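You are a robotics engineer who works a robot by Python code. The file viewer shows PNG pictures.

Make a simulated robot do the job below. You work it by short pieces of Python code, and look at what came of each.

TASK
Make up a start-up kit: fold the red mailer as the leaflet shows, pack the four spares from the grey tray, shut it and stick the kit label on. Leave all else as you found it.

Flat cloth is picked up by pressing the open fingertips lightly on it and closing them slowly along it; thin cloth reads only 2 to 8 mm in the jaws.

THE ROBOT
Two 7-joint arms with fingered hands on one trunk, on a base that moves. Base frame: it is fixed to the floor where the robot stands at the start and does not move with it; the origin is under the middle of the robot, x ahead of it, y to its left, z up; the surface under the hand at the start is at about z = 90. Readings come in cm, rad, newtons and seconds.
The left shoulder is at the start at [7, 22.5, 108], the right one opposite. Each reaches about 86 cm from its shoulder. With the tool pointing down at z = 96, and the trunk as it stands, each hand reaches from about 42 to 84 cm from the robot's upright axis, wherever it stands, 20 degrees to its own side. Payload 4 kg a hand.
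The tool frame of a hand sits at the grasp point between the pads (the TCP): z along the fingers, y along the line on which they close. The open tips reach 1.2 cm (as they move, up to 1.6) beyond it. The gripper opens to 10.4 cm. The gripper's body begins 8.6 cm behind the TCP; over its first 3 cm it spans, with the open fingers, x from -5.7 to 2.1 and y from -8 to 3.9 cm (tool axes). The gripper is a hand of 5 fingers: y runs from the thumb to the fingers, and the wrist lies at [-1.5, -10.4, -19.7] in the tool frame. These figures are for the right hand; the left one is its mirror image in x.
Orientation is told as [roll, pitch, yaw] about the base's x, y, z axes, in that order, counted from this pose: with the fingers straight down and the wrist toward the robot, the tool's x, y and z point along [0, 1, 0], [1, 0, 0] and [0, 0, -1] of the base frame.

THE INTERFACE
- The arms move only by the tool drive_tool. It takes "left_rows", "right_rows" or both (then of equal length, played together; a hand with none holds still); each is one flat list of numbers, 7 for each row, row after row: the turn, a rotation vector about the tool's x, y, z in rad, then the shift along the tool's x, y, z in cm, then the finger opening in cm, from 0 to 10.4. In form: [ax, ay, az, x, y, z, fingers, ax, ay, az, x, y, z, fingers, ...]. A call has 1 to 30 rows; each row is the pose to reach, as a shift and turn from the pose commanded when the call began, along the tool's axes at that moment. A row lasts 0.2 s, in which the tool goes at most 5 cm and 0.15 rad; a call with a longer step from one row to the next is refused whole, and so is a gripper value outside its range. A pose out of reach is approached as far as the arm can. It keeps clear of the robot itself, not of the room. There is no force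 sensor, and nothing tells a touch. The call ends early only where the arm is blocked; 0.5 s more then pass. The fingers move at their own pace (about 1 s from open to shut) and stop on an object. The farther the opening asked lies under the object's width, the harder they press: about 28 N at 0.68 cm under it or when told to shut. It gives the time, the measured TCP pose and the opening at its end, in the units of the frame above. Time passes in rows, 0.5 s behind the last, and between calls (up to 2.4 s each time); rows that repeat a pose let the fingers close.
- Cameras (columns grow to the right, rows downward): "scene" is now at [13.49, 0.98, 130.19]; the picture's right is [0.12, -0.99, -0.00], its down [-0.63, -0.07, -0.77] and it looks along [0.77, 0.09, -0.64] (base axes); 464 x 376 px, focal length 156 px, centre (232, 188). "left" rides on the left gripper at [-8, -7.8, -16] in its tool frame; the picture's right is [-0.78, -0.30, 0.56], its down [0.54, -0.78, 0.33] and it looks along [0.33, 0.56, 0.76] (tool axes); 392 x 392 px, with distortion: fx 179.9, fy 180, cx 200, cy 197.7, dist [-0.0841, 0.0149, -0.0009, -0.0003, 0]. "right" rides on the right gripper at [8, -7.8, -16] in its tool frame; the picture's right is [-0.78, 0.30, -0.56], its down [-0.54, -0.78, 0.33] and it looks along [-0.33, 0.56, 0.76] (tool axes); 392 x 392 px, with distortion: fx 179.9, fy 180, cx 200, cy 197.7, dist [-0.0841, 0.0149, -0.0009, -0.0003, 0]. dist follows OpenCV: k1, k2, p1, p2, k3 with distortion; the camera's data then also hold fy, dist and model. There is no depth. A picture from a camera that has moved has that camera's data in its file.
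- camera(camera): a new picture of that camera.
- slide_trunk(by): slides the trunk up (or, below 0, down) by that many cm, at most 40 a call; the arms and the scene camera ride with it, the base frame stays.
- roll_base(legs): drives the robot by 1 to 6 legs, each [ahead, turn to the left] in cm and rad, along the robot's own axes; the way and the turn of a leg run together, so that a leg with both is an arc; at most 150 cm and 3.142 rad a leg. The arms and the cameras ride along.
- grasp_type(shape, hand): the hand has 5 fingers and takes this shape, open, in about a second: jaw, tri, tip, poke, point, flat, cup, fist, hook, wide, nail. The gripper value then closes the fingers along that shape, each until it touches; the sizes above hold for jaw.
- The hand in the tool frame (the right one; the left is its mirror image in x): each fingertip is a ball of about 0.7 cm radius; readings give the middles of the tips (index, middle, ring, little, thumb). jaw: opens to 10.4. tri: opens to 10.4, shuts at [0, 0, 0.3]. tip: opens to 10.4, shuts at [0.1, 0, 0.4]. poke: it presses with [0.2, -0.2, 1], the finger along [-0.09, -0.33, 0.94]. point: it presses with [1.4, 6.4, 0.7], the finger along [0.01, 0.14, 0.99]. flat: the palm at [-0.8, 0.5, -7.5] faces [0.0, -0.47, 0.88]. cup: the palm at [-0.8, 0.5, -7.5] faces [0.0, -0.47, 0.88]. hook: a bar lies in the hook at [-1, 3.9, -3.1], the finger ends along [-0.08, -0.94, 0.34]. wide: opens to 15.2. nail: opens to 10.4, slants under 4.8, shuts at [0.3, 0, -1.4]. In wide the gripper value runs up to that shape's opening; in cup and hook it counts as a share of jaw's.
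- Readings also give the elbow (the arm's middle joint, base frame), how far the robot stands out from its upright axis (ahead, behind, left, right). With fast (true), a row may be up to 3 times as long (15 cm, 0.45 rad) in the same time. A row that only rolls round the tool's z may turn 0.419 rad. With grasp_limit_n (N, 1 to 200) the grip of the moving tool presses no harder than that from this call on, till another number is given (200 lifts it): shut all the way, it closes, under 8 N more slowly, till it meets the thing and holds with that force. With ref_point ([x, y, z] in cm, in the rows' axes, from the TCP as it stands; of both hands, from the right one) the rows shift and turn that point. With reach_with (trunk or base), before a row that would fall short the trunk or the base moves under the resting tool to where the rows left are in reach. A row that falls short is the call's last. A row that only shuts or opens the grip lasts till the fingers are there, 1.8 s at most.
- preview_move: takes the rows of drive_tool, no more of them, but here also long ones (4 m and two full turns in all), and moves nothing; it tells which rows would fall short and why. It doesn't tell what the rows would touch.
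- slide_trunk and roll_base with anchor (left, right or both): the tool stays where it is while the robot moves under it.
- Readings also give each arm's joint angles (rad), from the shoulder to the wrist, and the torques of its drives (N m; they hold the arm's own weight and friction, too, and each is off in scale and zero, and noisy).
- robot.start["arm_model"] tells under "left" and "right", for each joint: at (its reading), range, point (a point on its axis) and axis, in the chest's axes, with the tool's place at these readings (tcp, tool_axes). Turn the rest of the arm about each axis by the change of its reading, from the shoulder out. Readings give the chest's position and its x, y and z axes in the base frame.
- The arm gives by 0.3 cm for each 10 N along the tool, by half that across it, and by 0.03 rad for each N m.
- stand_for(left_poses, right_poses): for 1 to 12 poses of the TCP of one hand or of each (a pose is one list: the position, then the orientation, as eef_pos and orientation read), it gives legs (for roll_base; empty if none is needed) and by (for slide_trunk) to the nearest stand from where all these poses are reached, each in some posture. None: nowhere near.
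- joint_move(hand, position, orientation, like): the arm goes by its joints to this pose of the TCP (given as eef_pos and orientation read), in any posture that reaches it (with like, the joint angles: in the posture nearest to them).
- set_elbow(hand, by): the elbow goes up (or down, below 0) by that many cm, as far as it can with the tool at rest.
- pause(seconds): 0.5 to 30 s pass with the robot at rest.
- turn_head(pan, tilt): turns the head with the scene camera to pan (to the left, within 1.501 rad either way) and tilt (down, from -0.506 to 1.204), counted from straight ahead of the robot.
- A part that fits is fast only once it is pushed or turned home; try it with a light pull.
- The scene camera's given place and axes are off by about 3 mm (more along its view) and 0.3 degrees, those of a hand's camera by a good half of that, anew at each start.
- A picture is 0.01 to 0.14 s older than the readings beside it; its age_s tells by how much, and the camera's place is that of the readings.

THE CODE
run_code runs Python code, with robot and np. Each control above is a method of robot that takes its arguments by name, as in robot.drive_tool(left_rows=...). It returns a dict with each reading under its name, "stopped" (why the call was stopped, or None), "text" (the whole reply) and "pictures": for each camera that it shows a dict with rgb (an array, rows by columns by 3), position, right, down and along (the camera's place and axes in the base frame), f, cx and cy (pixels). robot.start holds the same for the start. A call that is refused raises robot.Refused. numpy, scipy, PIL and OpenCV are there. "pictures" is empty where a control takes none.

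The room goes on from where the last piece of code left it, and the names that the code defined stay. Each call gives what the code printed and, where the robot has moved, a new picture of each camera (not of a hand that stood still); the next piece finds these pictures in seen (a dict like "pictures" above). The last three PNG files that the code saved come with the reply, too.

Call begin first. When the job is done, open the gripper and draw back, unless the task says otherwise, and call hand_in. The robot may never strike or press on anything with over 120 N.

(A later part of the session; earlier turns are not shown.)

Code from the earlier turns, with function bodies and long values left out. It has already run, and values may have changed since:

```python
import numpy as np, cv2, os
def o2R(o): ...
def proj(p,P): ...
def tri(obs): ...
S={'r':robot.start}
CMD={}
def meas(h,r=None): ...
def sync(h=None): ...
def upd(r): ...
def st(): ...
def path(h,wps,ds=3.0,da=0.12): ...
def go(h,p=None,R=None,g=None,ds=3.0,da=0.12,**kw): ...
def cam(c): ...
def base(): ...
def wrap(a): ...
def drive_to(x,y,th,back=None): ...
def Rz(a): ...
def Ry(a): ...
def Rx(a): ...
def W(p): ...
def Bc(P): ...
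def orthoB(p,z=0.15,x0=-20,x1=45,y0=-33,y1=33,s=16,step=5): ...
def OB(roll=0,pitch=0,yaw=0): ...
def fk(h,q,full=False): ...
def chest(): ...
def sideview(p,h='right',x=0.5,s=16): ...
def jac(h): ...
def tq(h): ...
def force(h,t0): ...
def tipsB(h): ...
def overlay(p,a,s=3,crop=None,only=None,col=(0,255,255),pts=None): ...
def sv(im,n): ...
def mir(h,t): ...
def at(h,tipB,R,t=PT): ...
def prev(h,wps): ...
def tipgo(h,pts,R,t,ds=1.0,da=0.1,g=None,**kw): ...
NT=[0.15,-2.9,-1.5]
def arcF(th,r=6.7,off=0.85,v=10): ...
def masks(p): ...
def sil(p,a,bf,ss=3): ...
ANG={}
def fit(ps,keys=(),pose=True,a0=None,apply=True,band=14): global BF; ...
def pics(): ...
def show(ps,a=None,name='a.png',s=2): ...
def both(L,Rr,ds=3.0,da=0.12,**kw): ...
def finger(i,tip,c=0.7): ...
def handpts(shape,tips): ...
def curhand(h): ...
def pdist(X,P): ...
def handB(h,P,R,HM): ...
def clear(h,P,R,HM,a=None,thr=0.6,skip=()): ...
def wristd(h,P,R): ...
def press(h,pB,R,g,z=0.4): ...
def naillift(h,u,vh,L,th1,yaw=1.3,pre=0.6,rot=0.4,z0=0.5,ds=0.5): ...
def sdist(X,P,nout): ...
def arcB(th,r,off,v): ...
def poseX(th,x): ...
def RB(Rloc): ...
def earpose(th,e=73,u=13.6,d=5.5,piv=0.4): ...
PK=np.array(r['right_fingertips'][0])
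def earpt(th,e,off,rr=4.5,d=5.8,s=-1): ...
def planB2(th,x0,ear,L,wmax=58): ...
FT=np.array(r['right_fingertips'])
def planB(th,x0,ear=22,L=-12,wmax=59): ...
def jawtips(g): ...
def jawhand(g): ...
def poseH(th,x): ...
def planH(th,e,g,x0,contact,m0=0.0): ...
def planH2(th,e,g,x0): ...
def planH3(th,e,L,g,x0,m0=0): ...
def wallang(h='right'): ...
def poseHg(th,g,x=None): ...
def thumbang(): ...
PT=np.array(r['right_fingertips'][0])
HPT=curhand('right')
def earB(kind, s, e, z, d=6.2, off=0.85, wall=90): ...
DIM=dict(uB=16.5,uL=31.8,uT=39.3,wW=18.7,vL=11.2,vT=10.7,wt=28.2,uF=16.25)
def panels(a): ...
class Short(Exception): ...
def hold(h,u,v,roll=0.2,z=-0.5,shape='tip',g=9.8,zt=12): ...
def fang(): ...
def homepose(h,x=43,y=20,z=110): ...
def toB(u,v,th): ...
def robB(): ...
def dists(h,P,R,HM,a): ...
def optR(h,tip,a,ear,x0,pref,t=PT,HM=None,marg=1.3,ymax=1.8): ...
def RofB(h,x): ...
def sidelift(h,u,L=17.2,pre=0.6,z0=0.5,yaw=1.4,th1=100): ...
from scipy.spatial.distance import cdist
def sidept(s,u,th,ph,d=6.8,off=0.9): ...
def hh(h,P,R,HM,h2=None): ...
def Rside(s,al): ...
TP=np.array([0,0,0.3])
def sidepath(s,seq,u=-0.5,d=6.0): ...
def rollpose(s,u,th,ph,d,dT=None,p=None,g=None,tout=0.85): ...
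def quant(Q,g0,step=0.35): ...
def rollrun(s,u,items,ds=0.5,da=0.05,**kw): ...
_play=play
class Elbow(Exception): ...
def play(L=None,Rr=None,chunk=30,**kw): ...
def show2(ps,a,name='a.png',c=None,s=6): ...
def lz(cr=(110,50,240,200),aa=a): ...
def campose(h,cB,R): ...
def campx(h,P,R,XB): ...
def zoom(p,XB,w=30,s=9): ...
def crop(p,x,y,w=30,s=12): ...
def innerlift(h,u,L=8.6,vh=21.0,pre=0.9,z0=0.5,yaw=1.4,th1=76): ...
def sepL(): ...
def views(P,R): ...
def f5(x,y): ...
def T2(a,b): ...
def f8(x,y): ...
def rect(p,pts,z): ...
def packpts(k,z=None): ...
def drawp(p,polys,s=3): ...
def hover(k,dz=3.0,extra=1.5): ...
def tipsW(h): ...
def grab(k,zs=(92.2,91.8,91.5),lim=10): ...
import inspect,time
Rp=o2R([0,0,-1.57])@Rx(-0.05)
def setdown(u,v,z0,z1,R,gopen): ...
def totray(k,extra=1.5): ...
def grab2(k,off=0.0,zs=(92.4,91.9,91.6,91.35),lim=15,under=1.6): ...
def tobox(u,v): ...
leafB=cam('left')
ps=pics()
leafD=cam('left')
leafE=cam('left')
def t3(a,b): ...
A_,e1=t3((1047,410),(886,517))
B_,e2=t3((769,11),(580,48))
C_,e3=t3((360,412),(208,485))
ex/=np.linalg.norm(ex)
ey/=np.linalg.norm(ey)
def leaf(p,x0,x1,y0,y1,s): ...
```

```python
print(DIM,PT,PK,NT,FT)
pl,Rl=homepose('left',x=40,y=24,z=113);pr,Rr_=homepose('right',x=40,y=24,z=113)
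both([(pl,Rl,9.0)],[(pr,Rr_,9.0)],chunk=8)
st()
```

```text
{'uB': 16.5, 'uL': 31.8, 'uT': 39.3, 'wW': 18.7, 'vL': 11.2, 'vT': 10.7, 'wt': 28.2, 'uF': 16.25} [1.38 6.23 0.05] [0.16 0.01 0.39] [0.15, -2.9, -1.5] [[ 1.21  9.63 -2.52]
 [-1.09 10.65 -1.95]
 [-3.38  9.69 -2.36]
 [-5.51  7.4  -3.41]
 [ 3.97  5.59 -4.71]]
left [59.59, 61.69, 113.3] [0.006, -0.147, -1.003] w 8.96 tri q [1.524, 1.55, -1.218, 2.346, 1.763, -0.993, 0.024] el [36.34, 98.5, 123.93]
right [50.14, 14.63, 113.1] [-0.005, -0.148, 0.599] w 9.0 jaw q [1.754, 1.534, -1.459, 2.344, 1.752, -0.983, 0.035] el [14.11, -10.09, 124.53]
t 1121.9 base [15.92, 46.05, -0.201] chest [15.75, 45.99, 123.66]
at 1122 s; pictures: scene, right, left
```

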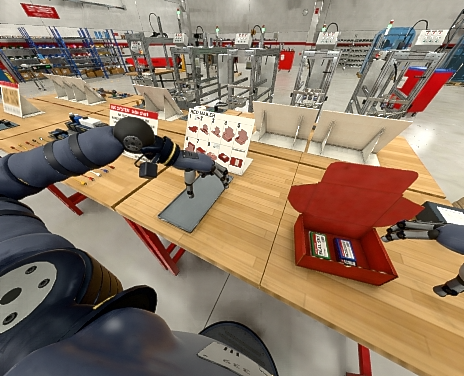

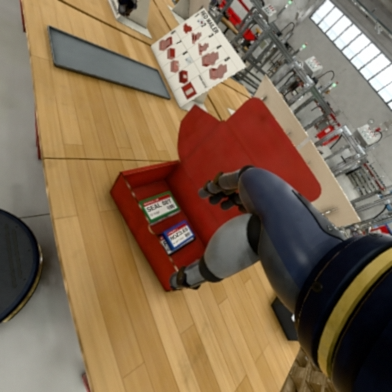

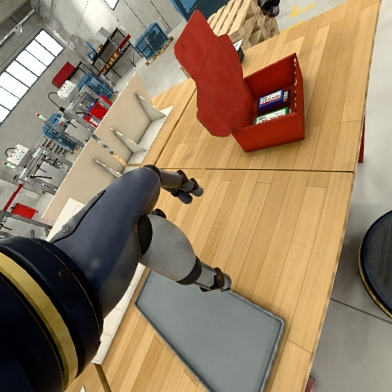

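```python
upd(robot.roll_base(legs=[[-12,0]]));sync()
drive_to(3,18.5,0.0,back=False)
upd(robot.roll_base(legs=[[9.5,0]]));sync()
upd(robot.turn_head(pan=0.0,tilt=0.6));sync()
ps=pics();fit(ps,keys=('B','L'));show2(ps,ANG,'a.png',c=[3,0,14],s=5);st()
```

```text
fit [62.24 18.55 90.  ] -0.002 {'F': 91, 'EBr': 90, 'B': 88, 'L': 0, 'EFr': 90, 'EFl': 90, 'EBl': 90, 'Ir': 180, 'Sr': 90, 'Il': 180, 'Sl': 90} cost 2042
left [52.16, 40.07, 113.27] [0.002, -0.15, -0.844] w 8.97 tri q [1.52, 1.55, -1.216, 2.344, 1.766, -0.993, 0.023] el [23.2, 72.62, 124.06]
right [50.32, -7.96, 113.09] [-0.003, -0.148, 0.756] w 9.0 jaw q [1.747, 1.536, -1.459, 2.346, 1.752, -0.976, 0.033] el [18.7, -38.14, 124.26]
t 1136.7 base [11.15, 17.68, -0.043] chest [11.33, 17.63, 123.76]
at 1137 s; pictures: scene, right, left, a.png
```

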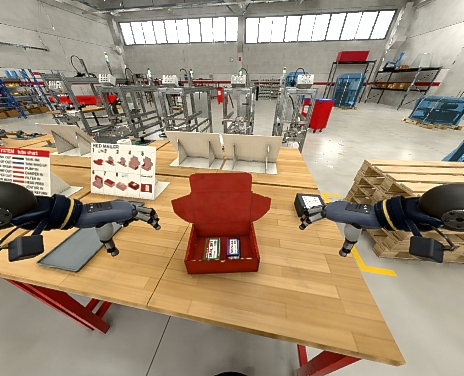

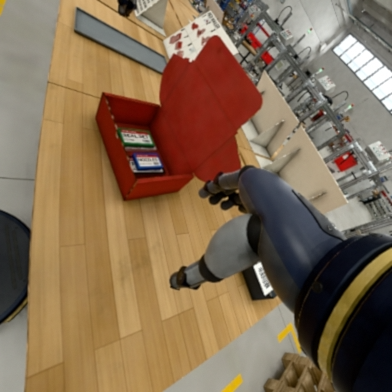

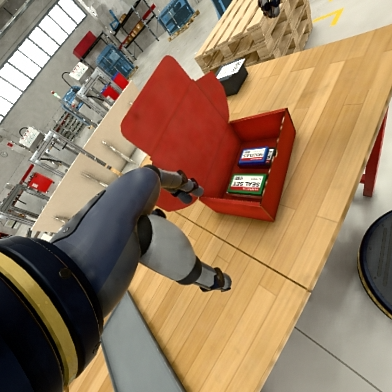

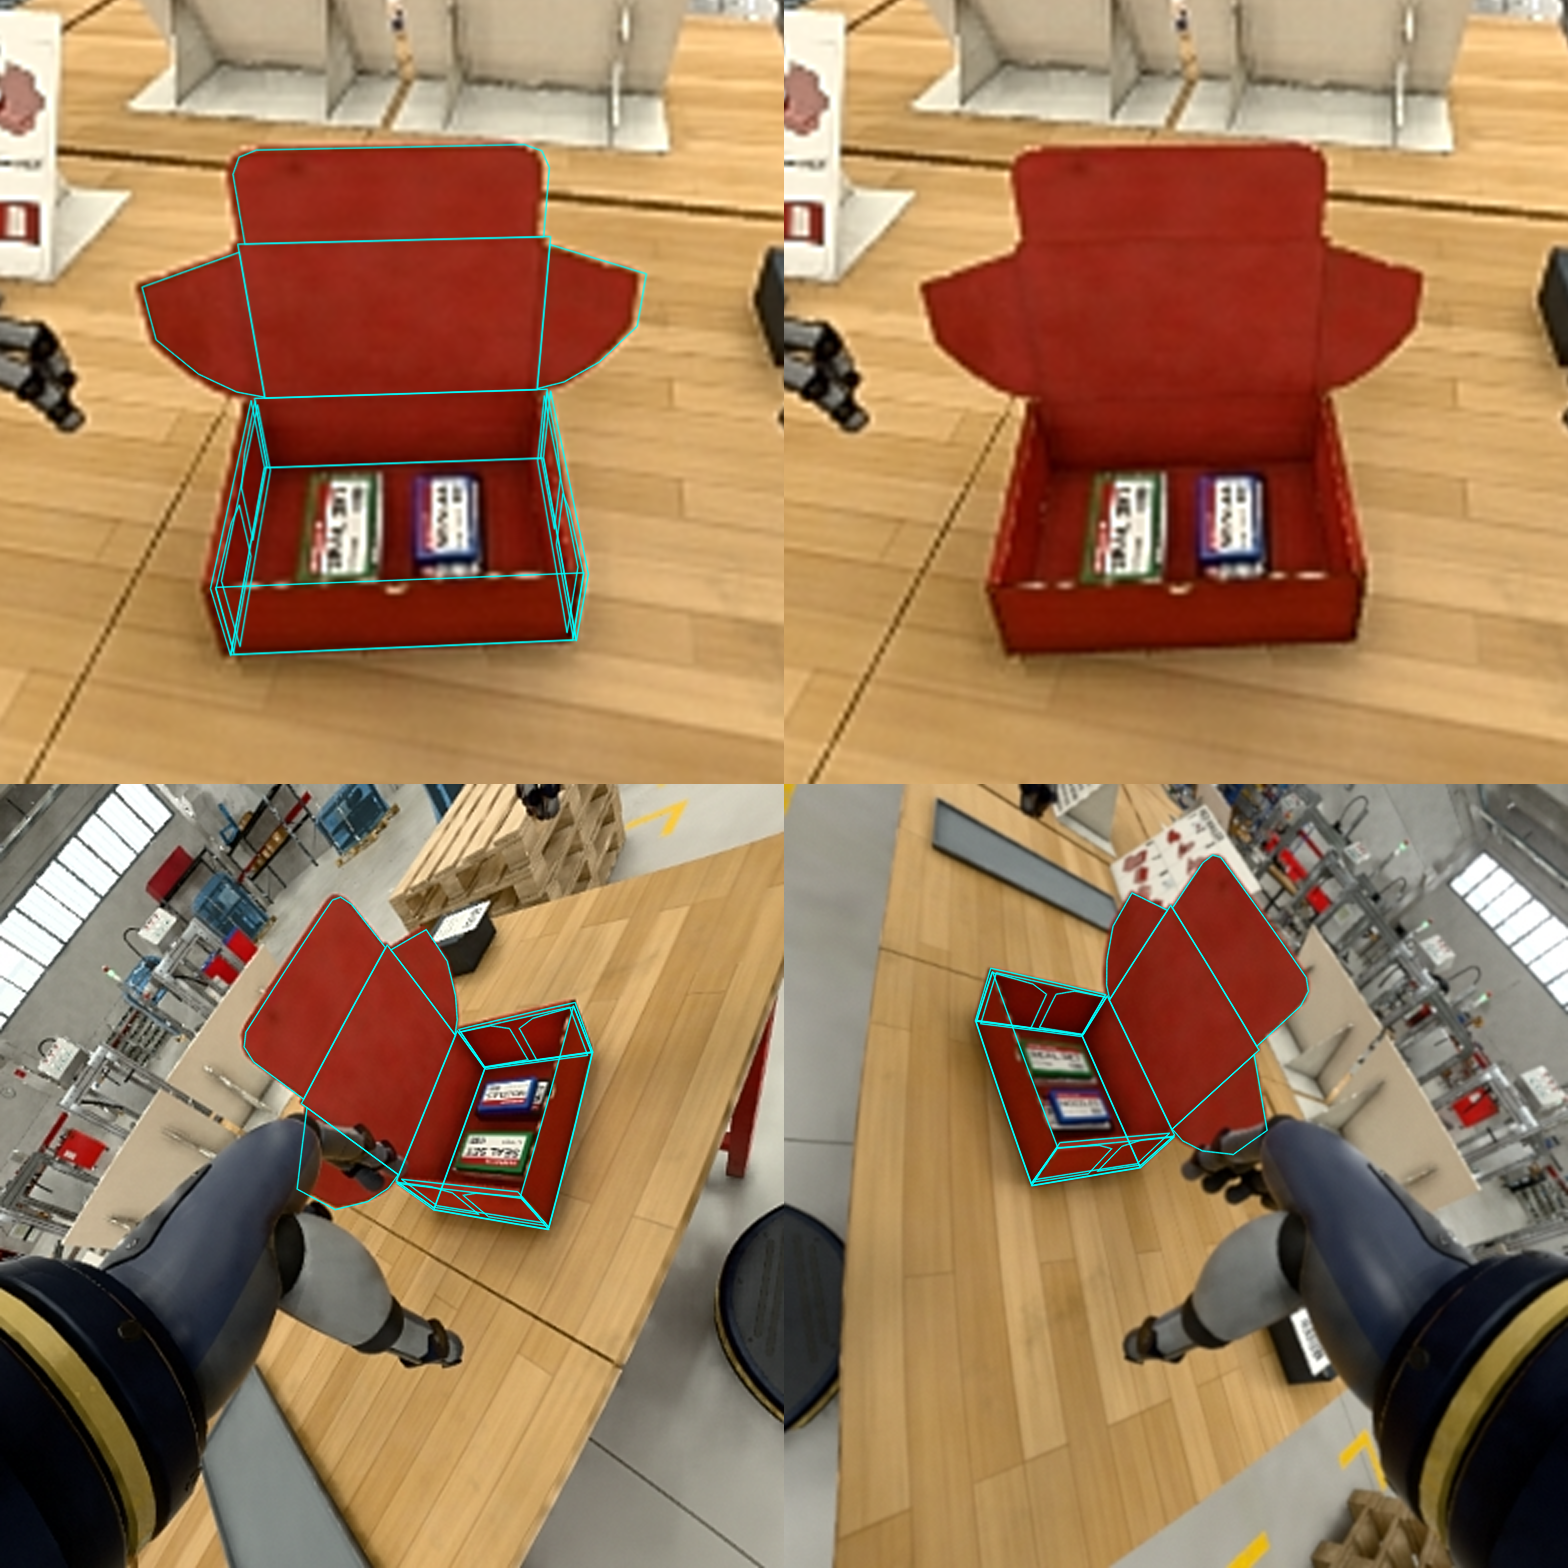

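```python
def lidf(a=None):
    a=ANG if a is None else a
    Q=panels(a)['L'];H=(Q[0]+Q[3])/2;th=np.radians(a['B']+a.get('L',0))
    return H,th
def ev(th): return np.array([np.cos(th),0,np.sin(th)])
def nv(th): return np.array([np.sin(th),0,-np.cos(th)])
def lidpt(h,v,off=0,a=None):
    H,th=lidf(a);return H+h*ev(th)+off*nv(th)+[0,v,0]
def tuckpt(d,v,off,a):
    H,th=lidf(a);t2=th+np.radians(a.get('T',0));return H+15.3*ev(th)+d*ev(t2)+off*nv(t2)+[0,v,0]
def wingpt(s,h,d,off,a):
    H,th=lidf(a);w=np.radians(a.get('Wl' if s>0 else 'Wr',0));V=np.array([0,s,0.]);n=nv(th)
    return H+h*ev(th)+11.2*V+d*(np.cos(w)*V-np.sin(w)*n)+off*(np.cos(w)*n+np.sin(w)*V)
def A(**k):
    a=dict(ANG);a.update(k);return a
print(lidf(),lidpt(15.3,0))
def trihand(g):
    y=g/2+0.75
    return handpts('tri',[[0.77,y,0.32],[-0.84,y,0.4],[-2.44,-0.69,-5.49],[-3.58,-0.81,-6.2],[0.03,-y,0.24]])
HT0=trihand(0.2)
for lean in (0.8,1.0,1.2):
    Rh=OB(-lean,0,0);Ph=at('left',lidpt(11.8,12.8),Rh,TP)
    print(lean,wristd('left',Ph,Rh),[clear('left',Ph,Rh,HT0,A(T=T),thr=1.5,skip=('Wl',)) for T in (0,60,90,105)],clear('left',Ph,Rh,HT0,ANG,thr=0.8))
    prev('left',[(Ph,Rh)])
def hh2(h,P,R,HM,P2,R2,H2):
    o='left' if h=='right' else 'right'
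    D=cdist(handB(h,P,R,HM),handB(o,P2,R2,H2))-HM[2][:,None]-H2[2][None]
    i,j=np.unravel_index(D.argmin(),D.shape);return 'other %s/%s:%.1f'%(HM[0][i],H2[0][j],D.min())
Rh=OB(-1.0,0,0);Ph=at('left',lidpt(11.8,12.8),Rh,TP)
for x in ([0,-0.3,1.2],[0,-0.6,1.4],[0,-0.9,1.5]):
    R=RofB('right',x);print(x)
    for T in (0,30,60,90,102):
        a=A(T=T);P=at('right',tuckpt(5.5,6,0.85,a),R,PT)
        print('  ',T,wristd('right',P,R),clear('right',P,R,HPT,a,thr=1.2),hh2('right',P,R,HPT,Ph,Rh,HT0))
    prev('right',[(at('right',tuckpt(5.5,6,0.85,A(T=T)),R,PT),R) for T in (0,50,100)])
```

```text
(array([8.27119521, 0.        , 8.6471044 ]), np.float64(1.5481070465189704)) [ 8.61831142  0.         23.94316632]
0.8 41.7 ['L/idxD:0.6 L/thD:1.1', 'L/idxD:0.6 L/thD:1.1', 'L/idxD:0.6 L/thD:1.1', 'L/idxD:0.6 L/thD:1.1'] Wl/ringM:-0.3 Wl/ringD:-0.2 Wl/litM:-0.1 Wl/litD:0 Wl/midD:0.1 Wl/thD:0.1 Wl/idxD:0.1
every row is in reach
left fingertips at the last pose, as now bent (base frame): [[76.1, 30.7, 111.1], [76.1, 31.9, 109.8], [70.2, 37.3, 112.8], [70.1, 38.5, 112.4], [65.6, 31.4, 110.5]]
1.0 42.3 ['L/idxD:0.7 L/thD:1.1 L/midD:1.4', 'L/idxD:0.7 L/thD:1.1 L/midD:1.4', 'L/idxD:0.7 L/thD:1.1 L/midD:1.4', 'L/idxD:0.7 L/thD:1.1 L/midD:1.4'] Wl/ringM:-0.6 Wl/ringD:-0.6 Wl/litM:-0.5 Wl/litD:-0.5 Wl/midD:0.1 Wl/thD:0.1 Wl/idxD:0.1
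every row is in reach
left fingertips at the last pose, as now bent (base frame): [[76.1, 30.8, 111.2], [76.1, 31.8, 109.7], [70.2, 37.7, 111.6], [70.1, 38.8, 111.0], [65.6, 31.4, 110.5]]
1.2 43.1 ['L/idxD:0.8 L/thD:1.1 L/midD:1.2', 'L/idxD:0.8 L/thD:1.1 L/midD:1.2', 'L/idxD:0.8 L/thD:1.1 L/midD:1.2', 'L/idxD:0.8 L/thD:1.1 L/midD:1.2'] Wl/litM:-0.6 Wl/ringM:-0.6 Wl/litD:-0.6 Wl/ringD:-0.6 Wl/midD:0.1 Wl/thD:0.1 Wl/idxD:0.1
every row is in reach
left fingertips at the last pose, as now bent (base frame): [[76.1, 30.9, 111.3], [76.1, 31.6, 109.6], [70.2, 37.8, 110.3], [70.1, 38.7, 109.5], [65.6, 31.4, 110.5]]
[0, -0.3, 1.2]
   0 50.9 T/midM:-0.6 T/midD:-0.6 T/idxM:-0.1 T/idxD:-0 T/thM:0.2 T/thD:0.2 T/midP:0.4 other idxD/idxD:9.1
   30 48.1 T/thD:-0.3 T/thM:-0.2 T/idxD:0.1 T/midM:0.4 T/midD:0.4 T/idxM:0.9 T/thP:1.1 other idxD/idxD:9.2
   60 45.5 T/idxD:0.1 T/thD:0.8 T/thM:0.9 other idxD/thD:9.0
   90 44.0 T/idxD:0.1 other idxD/thD:7.9
   102 43.8 T/idxD:0.1 other idxD/thD:7.5
every row is in reach
right fingertips at the last pose, as now bent (base frame): [[65.7, 23.4, 113.4], [67.3, 22.8, 113.4], [68.7, 22.1, 113.8], [70.0, 21.1, 115.3], [62.6, 13.9, 110.3]]
[0, -0.6, 1.4]
   0 53.4 T/thP:-1 T/thM:-0.6 T/thD:-0.6 T/idxM:-0.2 T/idxD:-0.1 T/palm:0.2 T/idxP:0.7 other idxD/idxD:9.1
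   30 50.5 T/thP:-1.2 T/thM:-0.9 T/thD:-0.8 T/idxD:0.1 T/midM:0.6 T/midD:0.6 T/idxM:0.8 other idxD/idxD:9.2
   60 48.1 T/thP:-0.2 T/thM:-0.1 T/thD:-0.1 T/midM:0.1 T/midD:0.1 T/idxD:0.1 T/ringM:0.9 other idxD/thD:9.0
   90 46.9 T/midM:-0.5 T/midD:-0.5 T/ringM:-0.3 T/ringD:-0.3 T/litM:0.1 T/ringP:0.1 T/litD:0.1 other idxD/thD:7.9
   102 46.9 T/ringM:-0.8 T/ringD:-0.8 T/midM:-0.7 T/midD:-0.7 T/litM:-0.6 T/litD:-0.6 T/ringP:-0.5 other idxD/thD:7.5
every row is in reach
right fingertips at the last pose, as now bent (base frame): [[66.0, 23.8, 113.1], [67.6, 23.5, 113.1], [69.2, 23.0, 113.5], [70.6, 21.8, 114.8], [65.1, 15.1, 107.3]]
[0, -0.9, 1.5]
   0 55.9 T/thP:-1.1 T/thM:-0.8 T/thD:-0.8 T/palm:-0.6 T/idxM:-0.1 T/idxP:-0.1 T/idxD:-0 other idxD/idxD:9.1
   30 53.1 T/thP:-1.6 T/palm:-1.2 T/thM:-0.8 T/thD:-0.8 T/wrist:-0.3 T/idxD:0.1 T/midM:0.3 other idxD/idxD:9.2
   60 50.9 T/thP:-1.8 T/palm:-1.6 T/thM:-0.8 T/thD:-0.8 T/midM:-0.7 T/midD:-0.7 T/ringM:-0.7 other idxD/thD:9.0
   90 50.1 T/thP:-1.7 T/palm:-1.5 T/thM:-0.9 T/ringP:-0.9 T/litP:-0.9 T/midM:-0.8 T/midP:-0.8 other idxD/thD:7.9
   102 50.3 T/thP:-1.8 T/palm:-1.6 T/thM:-1 T/litP:-1 T/midP:-0.9 T/ringP:-0.8 L/litP:-0.6 other idxD/thD:7.5
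every row is in reach
right fingertips at the last pose, as now bent (base frame): [[66.0, 24.1, 113.0], [67.7, 24.0, 113.0], [69.3, 23.6, 113.2], [70.8, 22.2, 114.2], [66.2, 17.5, 104.8]]
at 1137 s; pictures: scene
```

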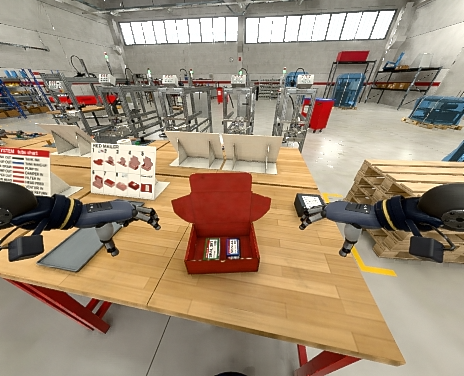

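```python
HJ0=jawhand(0.2)
for lean in (0.7,0.9,1.1):
    Rh=OB(-lean,0,0);Ph=at('left',lidpt(11.8,12.5),Rh,TP)
    print(lean,wristd('left',Ph,Rh),[clear('left',Ph,Rh,HJ0,A(T=T),thr=1.5,skip=('Wl',)) for T in (0,105)],clear('left',Ph,Rh,HJ0,ANG,thr=1.0))
Rh=OB(-0.9,0,0);Ph=at('left',lidpt(11.8,12.5),Rh,TP)
IT=np.array([0.77,0.8,0.32])
for x in ([0,0,1.3],[0,-0.2,1.4],[0.2,-0.2,1.4],[-0.2,-0.2,1.4]):
    R=RofB('right',x);print(x,np.round(R[:,2],2))
    for T in (0,30,60,90,102):
        a=A(T=T);P=at('right',tuckpt(5.8,6,0.85,a),R,IT)
        print('  ',T,wristd('right',P,R),clear('right',P,R,HT0,a,thr=1.0),hh2('right',P,R,HT0,Ph,Rh,HJ0))
    prev('right',[(at('right',tuckpt(5.8,6,0.85,A(T=T)),R,IT),R) for T in (0,50,100)])
```

```text
0.7 41.5 ['L/idxD:0.3 L/thD:0.8', 'L/idxD:0.3 L/thD:0.8'] Wl/idxD:-0.1 Wl/ringD:0 Wl/thD:-0 Wl/midD:0.1 L/idxD:0.3 Wl/litD:0.4 L/thD:0.8
0.9 41.9 ['L/idxD:0.3 L/thD:0.8 L/midD:1.4', 'L/idxD:0.3 L/thD:0.8 L/midD:1.4'] Wl/idxD:-0.1 Wl/ringD:0 Wl/thD:-0 Wl/midD:0.1 L/idxD:0.3 Wl/litD:0.4 L/thD:0.8
1.1 42.6 ['L/idxD:0.4 L/thD:0.8 L/midD:1.3', 'L/idxD:0.4 L/thD:0.8 L/midD:1.3'] Wl/idxD:-0.1 Wl/thD:-0 Wl/midD:0.1 Wl/ringD:0.1 L/idxD:0.4 Wl/litD:0.4 L/thD:0.8
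[0, 0, 1.3] [ 0.  0. -1.]
   0 58.9 T/idxD:0.1 T/thD:0.1 T/thM:0.1 T/idxM:0.3 other midM/idxM:9.0
   30 56.1 T/idxD:0.1 T/thD:0.3 T/idxM:0.9 other midM/idxM:9.1
   60 53.4 T/idxD:0.1 T/thD:0.3 T/midD:0.8 other midM/thM:8.2
   90 51.6 T/midD:0 T/idxD:0.1 T/thD:0.2 T/midM:0.9 other midM/thD:6.7
   102 51.3 T/midD:-0.3 T/thD:0.1 T/idxD:0.1 T/midM:0.5 other midM/thD:6.0
every row is in reach
right fingertips at the last pose, as now bent (base frame): [[66.3, 28.7, 113.9], [68.0, 28.3, 113.9], [69.5, 27.8, 114.3], [71.1, 27.4, 115.9], [64.1, 18.5, 114.0]]
[0, -0.2, 1.4] [ 0.03  0.2  -0.98]
   0 57.7 T/idxD:0.1 T/thD:0.1 T/thM:0.1 T/idxM:0.1 other idxD/idxM:9.2
   30 54.8 T/idxD:0.1 T/thD:0.3 T/idxM:0.8 T/thM:0.9 other midD/idxD:9.2
   60 52.1 T/thD:0.1 T/idxD:0.1 T/midD:0.8 other midM/thM:8.4
   90 50.4 T/thD:-0.2 T/midD:0 T/idxD:0.1 other midM/thD:6.9
   102 50.1 T/thD:-0.3 T/midD:-0.3 T/idxD:0.1 T/midM:0.8 other midM/thD:6.2
every row is in reach
right fingertips at the last pose, as now bent (base frame): [[65.9, 28.8, 114.8], [67.6, 28.5, 114.8], [69.1, 28.1, 115.2], [70.7, 27.5, 116.7], [64.7, 18.5, 112.8]]
[0.2, -0.2, 1.4] [ 0.23  0.16 -0.96]
   0 54.2 T/thD:-0.3 T/thM:-0.3 T/idxD:-0.2 T/idxM:-0.2 other idxD/idxM:9.2
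   30 51.3 T/idxD:0.1 T/thD:0.4 T/thM:0.6 T/idxM:0.6 other idxD/idxD:9.4
   60 48.6 T/idxD:0.1 T/thD:0.2 other midM/thM:8.7
   90 46.9 T/thD:-0 T/idxD:0.1 T/midD:0.4 other midM/thD:7.1
   102 46.6 T/thD:-0.1 T/midD:0 T/idxD:0.1 other midM/thD:6.5
every row is in reach
right fingertips at the last pose, as now bent (base frame): [[65.9, 28.8, 114.8], [67.6, 28.4, 115.1], [69.0, 28.0, 115.8], [70.2, 27.4, 117.7], [64.7, 18.5, 112.9]]
[-0.2, -0.2, 1.4] [-0.16  0.23 -0.96]
   0 61.1 T/idxD:0.1 T/idxM:0.3 T/thD:0.5 T/thM:0.6 other midM/idxM:9.0
   30 58.2 T/idxD:0.1 T/thD:0.3 other midD/idxD:9.0
   60 55.5 T/thD:-0 T/idxD:0.1 T/midD:0.6 other midM/thM:8.2
   90 53.8 T/thD:-0.3 T/midD:-0.3 T/idxD:0.1 T/midM:0.9 other midM/thD:6.6
   102 53.6 T/midD:-0.6 T/thD:-0.4 T/idxD:0.1 T/midM:0.4 other midM/thD:5.9
every row is in reach
right fingertips at the last pose, as now bent (base frame): [[65.9, 28.8, 114.7], [67.5, 28.6, 114.4], [69.2, 28.3, 114.5], [71.0, 27.7, 115.7], [64.7, 18.5, 112.6]]
at 1137 s; pictures: scene
```

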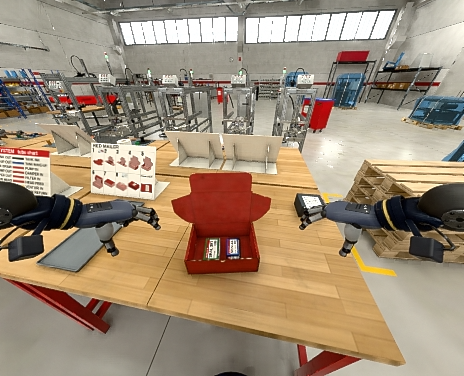

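```python
upd(robot.slide_trunk(by=7));sync()
upd(robot.grasp_type(shape='jaw',hand='left'));upd(robot.grasp_type(shape='tri',hand='right'));sync()
CMD['left'][2]=S['r']['left_width'];CMD['right'][2]=S['r']['right_width']
Rh=OB(-0.9,0,0);Ph=at('left',lidpt(11.8,12.5),Rh,TP)
both([(W([0,27,27]),Rh,4.5),(Ph-9*Rh[:,2],Rh,4.5)],[(W([-3,-20,33]),RofB('right',[0,-0.2,1.2]),0.0)],chunk=8,grasp_limit_n=20)
go('left',Ph,ds=1.5)
print(np.round(tipsB('left'),1).tolist())
ps=pics();fit(ps,keys=('L',),apply=False);show2(ps,ANG,'a.png',c=[3,0,18],s=5);st()
```

```text
[[11.5, 12.2, 20.7], [11.4, 13.2, 19.3], [11.5, 14.5, 18.3], [11.8, 16.5, 17.8], [5.5, 12.7, 20.2]]
fit [62.24 18.6  90.  ] 0.0 {'F': 91, 'EBr': 90, 'B': 88, 'L': 0, 'EFr': 90, 'EFl': 90, 'EBl': 90, 'Ir': 180, 'Sr': 90, 'Il': 180, 'Sl': 90} cost 3200
left [70.8, 31.38, 110.42] [-0.897, -0.003, -0.002] w 4.31 jaw q [1.356, 1.096, -1.569, 1.806, 1.524, -0.361, 1.014] el [36.88, 67.26, 126.71]
right [59.4, -1.54, 123.0] [-0.002, -0.199, 1.195] w 0.0 tri q [1.696, 1.108, -1.421, 1.89, 2.086, -1.037, -0.499] el [32.32, -34.48, 132.75]
t 1146.4 base [11.15, 17.68, -0.043] chest [11.23, 17.57, 130.5]
at 1146 s; pictures: scene, right, left, a.png
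```

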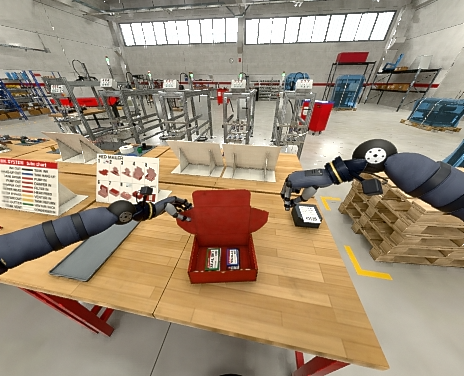

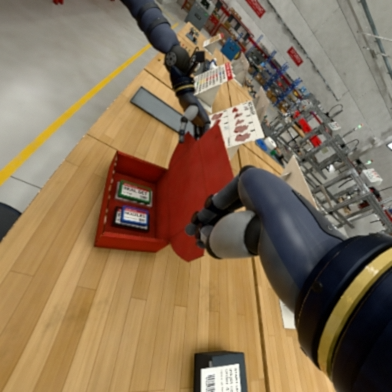

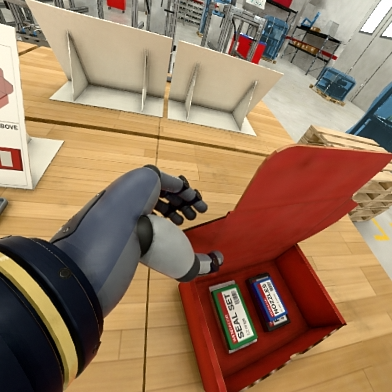

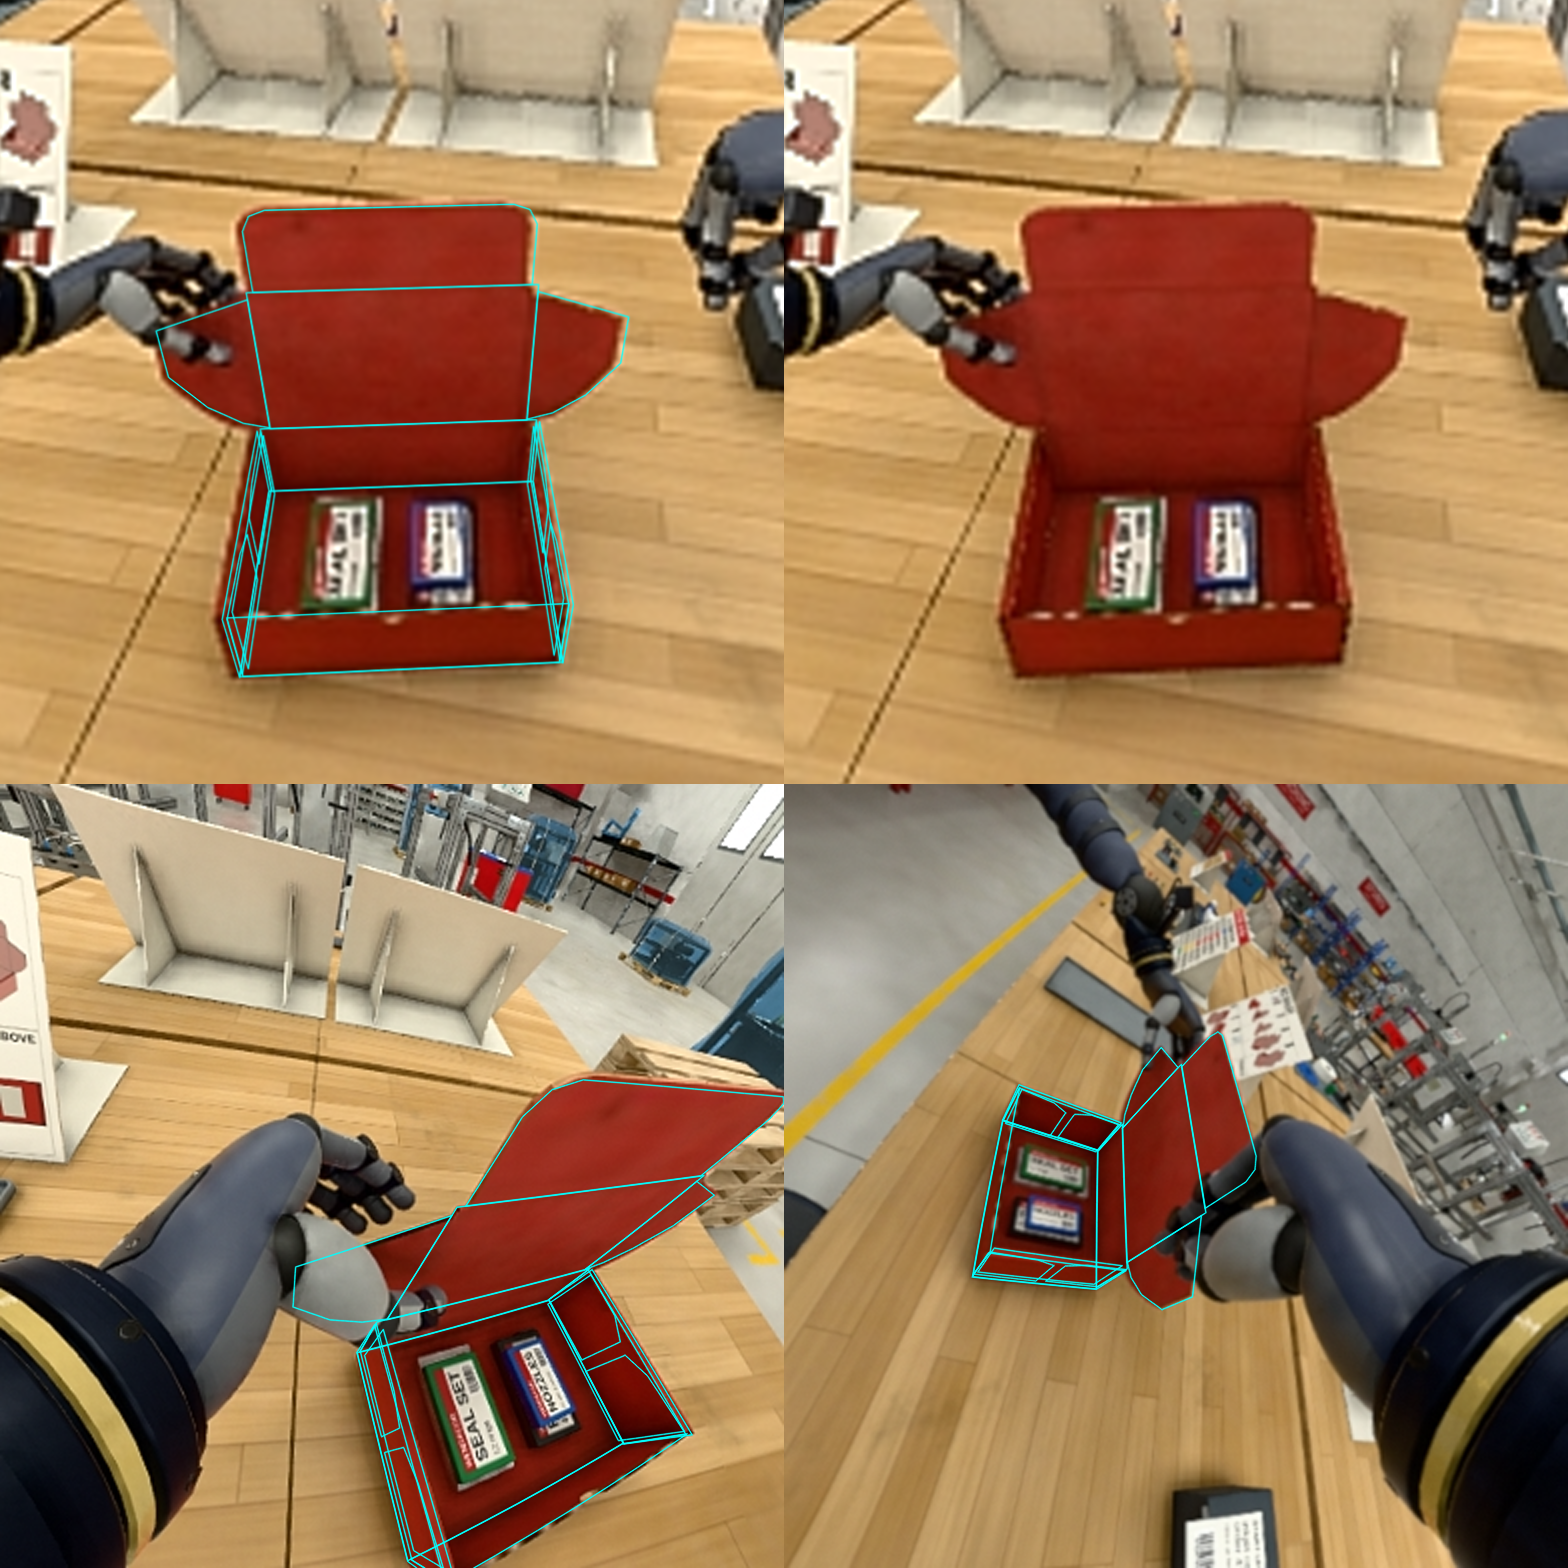

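```python
tl0=tq('left')
P,R=CMD['left'][:2];play([[P,R,0.0]]*2,None,grasp_limit_n=22)
print(S['r']['left_width'],np.round(tipsB('left'),1).tolist(),np.round(force('left',tl0),1))
go('left',P+[0,0,-0.7],ds=0.4);print(np.round(Bc(meas('left')[0]),2),np.round(force('left',tl0),1))
R1=RofB('right',[0,-0.2,1.4])
p0=tuckpt(5.8,6,1.6,A(T=0))
tipgo('right',[[4,-6,35],p0+[0,0,5.5]],R1,IT,ds=3,da=0.1,chunk=8)
tipgo('right',[p0],R1,IT,ds=1.5)
print(np.round(tipsB('right')[[0,1,4]],1).tolist())
ps=pics();fit(ps,keys=('L','T','Wl'));show2(ps,ANG,'a.png',c=[3,0,18],s=5);st()
```

```text
0.01 [[9.4, 12.1, 20.6], [9.2, 13.0, 19.6], [9.1, 14.4, 18.4], [9.0, 16.2, 18.0], [8.1, 12.4, 20.3]] [-0.5  0.2 -0.8]
[ 8.54 12.91 20.44] [-1.3  2.1  7.1]
right err [0.02 0.07 2.75] 0.029
[[10.5, 5.1, 32.4], [11.8, 3.9, 32.8], [11.3, 5.6, 32.9]]
fit [62.89 18.6  90.  ] 0.002 {'F': 91, 'EBr': 90, 'B': 88, 'L': 0, 'EFr': 90, 'EFl': 90, 'EBl': 90, 'Ir': 180, 'Sr': 90, 'Il': 180, 'Sl': 90, 'T': -3, 'Wl': 18} cost 3668
left [70.47, 31.25, 110.4] [-0.899, -0.015, -0.001] w 0.01 jaw q [1.333, 1.091, -1.573, 1.796, 1.517, -0.335, 1.0] el [36.93, 67.44, 127.06]
right [73.24, 23.63, 122.61] [-0.009, -0.227, 1.395] w 0.0 tri q [1.642, 0.208, -1.424, 1.049, 2.07, -1.03, -0.698] el [49.51, -11.35, 133.82]
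t 1154.1 base [11.16, 17.68, -0.043] chest [10.77, 17.45, 131.13]
at 1154 s; pictures: scene, right, left, a.png
```

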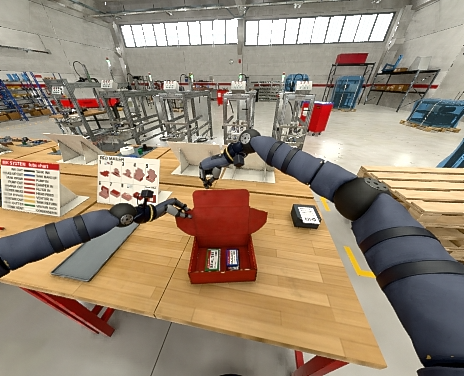

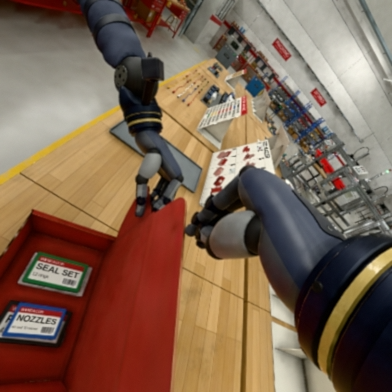

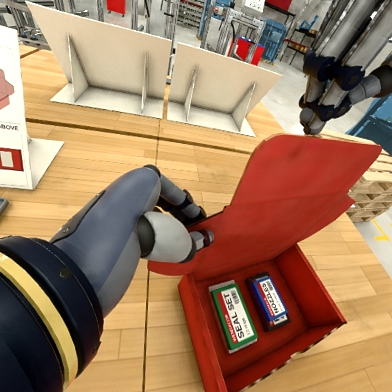

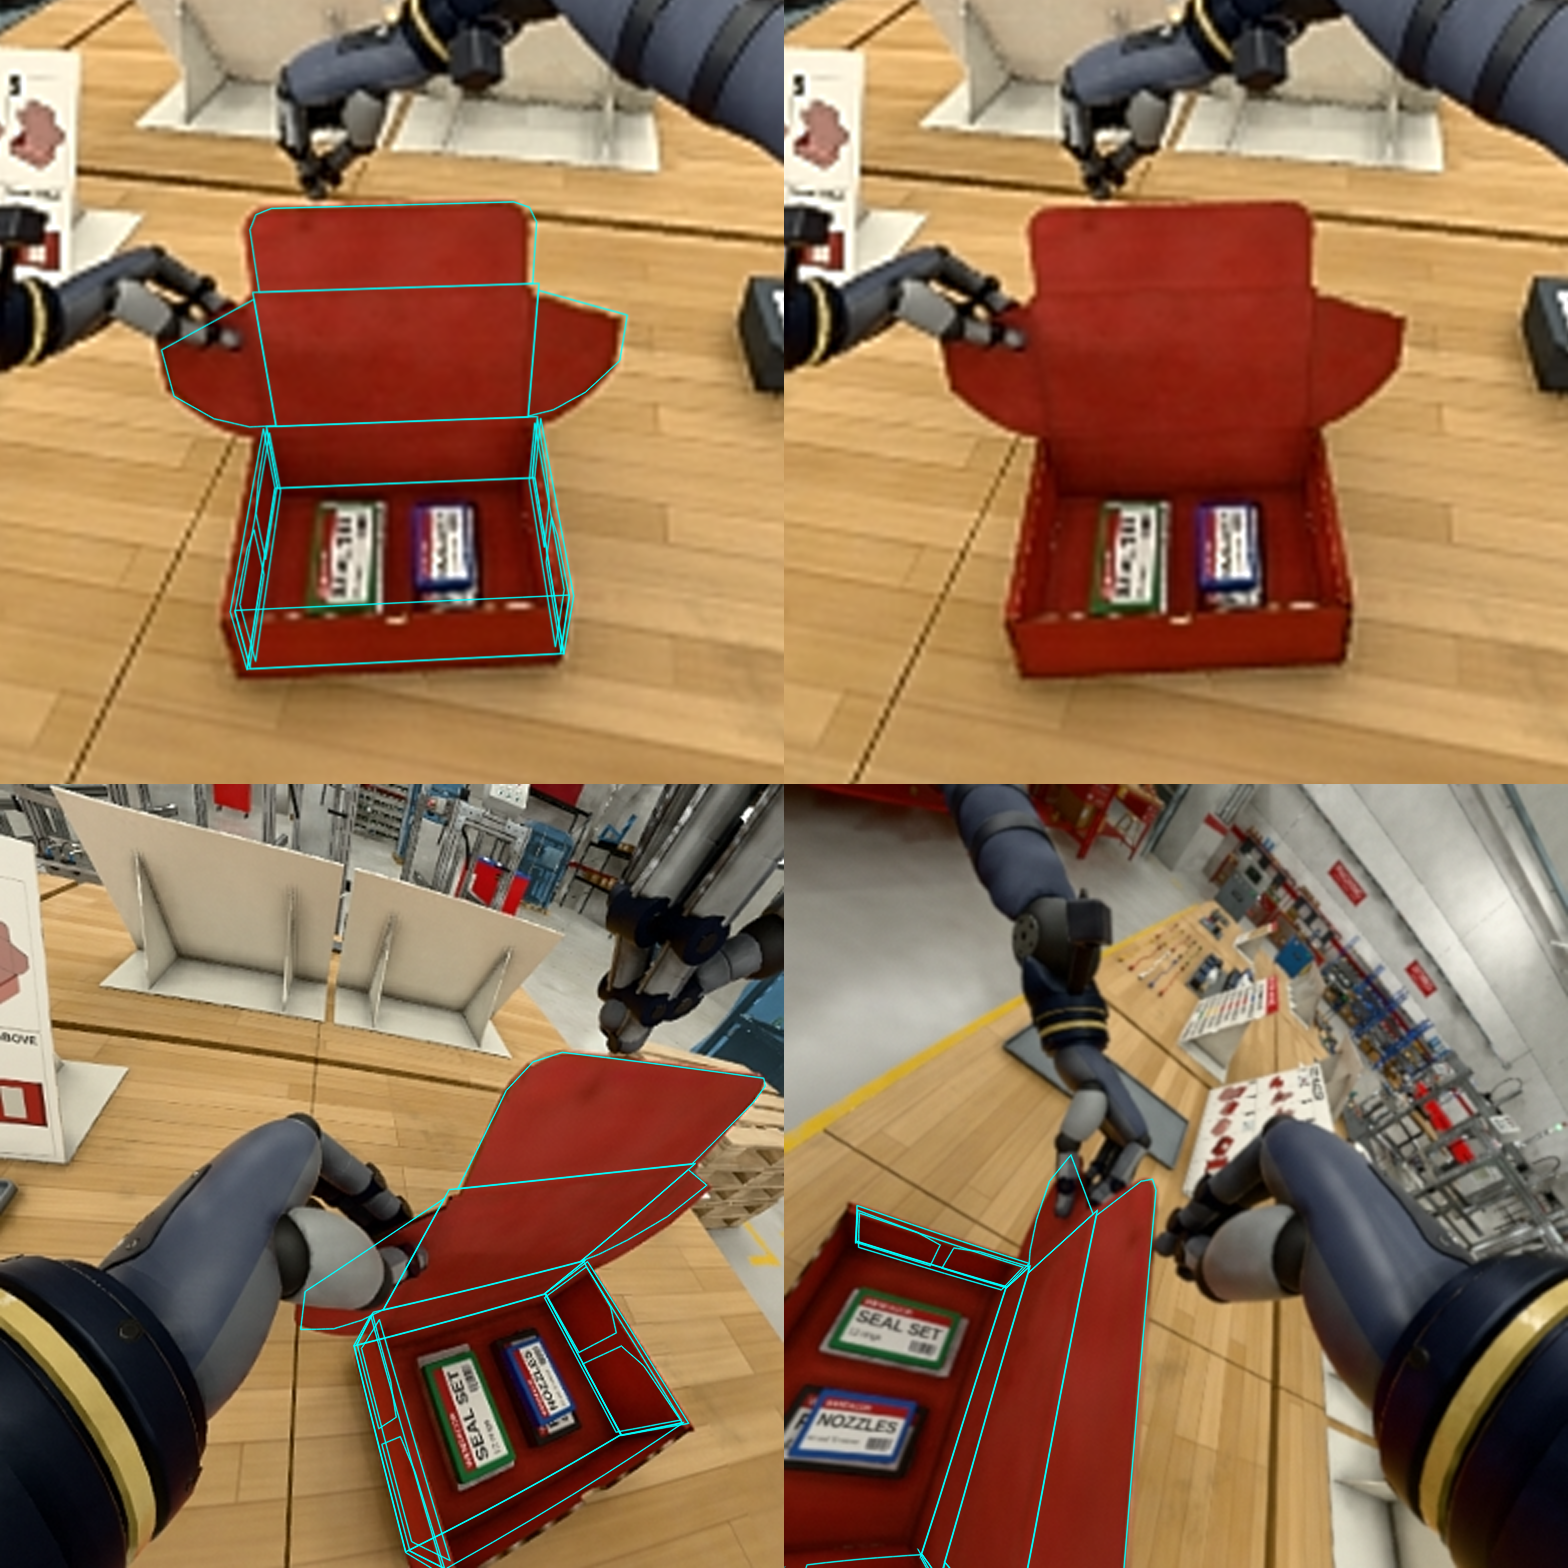

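```python
BF={'o':np.array([62.24,18.6,90.]),'a':0.0};ANG.update(L=0,T=0,Wl=15)
fit(ps,keys=('L','T','Wl'),pose=False);show2(ps,ANG,'a.png',c=[3,0,18],s=5)
print(CMD['right'][0],meas('right')[0]);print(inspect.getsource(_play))
print([ (j['range']) for j in robot.start['arm_model']['right']['joints']] if 'joints' in robot.start['arm_model']['right'] else robot.start['arm_model']['right'])
prev('right',[(at('right',tuckpt(5.8,6,1.6,A(T=0)),R1,IT),R1)])
```

```text
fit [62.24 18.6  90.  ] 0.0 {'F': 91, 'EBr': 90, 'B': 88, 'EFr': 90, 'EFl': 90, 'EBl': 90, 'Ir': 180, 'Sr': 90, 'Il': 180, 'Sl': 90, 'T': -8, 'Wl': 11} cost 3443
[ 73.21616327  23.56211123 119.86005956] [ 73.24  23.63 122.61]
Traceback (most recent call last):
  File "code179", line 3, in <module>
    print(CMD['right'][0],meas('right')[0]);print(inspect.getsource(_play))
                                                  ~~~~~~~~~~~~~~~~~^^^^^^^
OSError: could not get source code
at 1154 s; pictures: a.png
```

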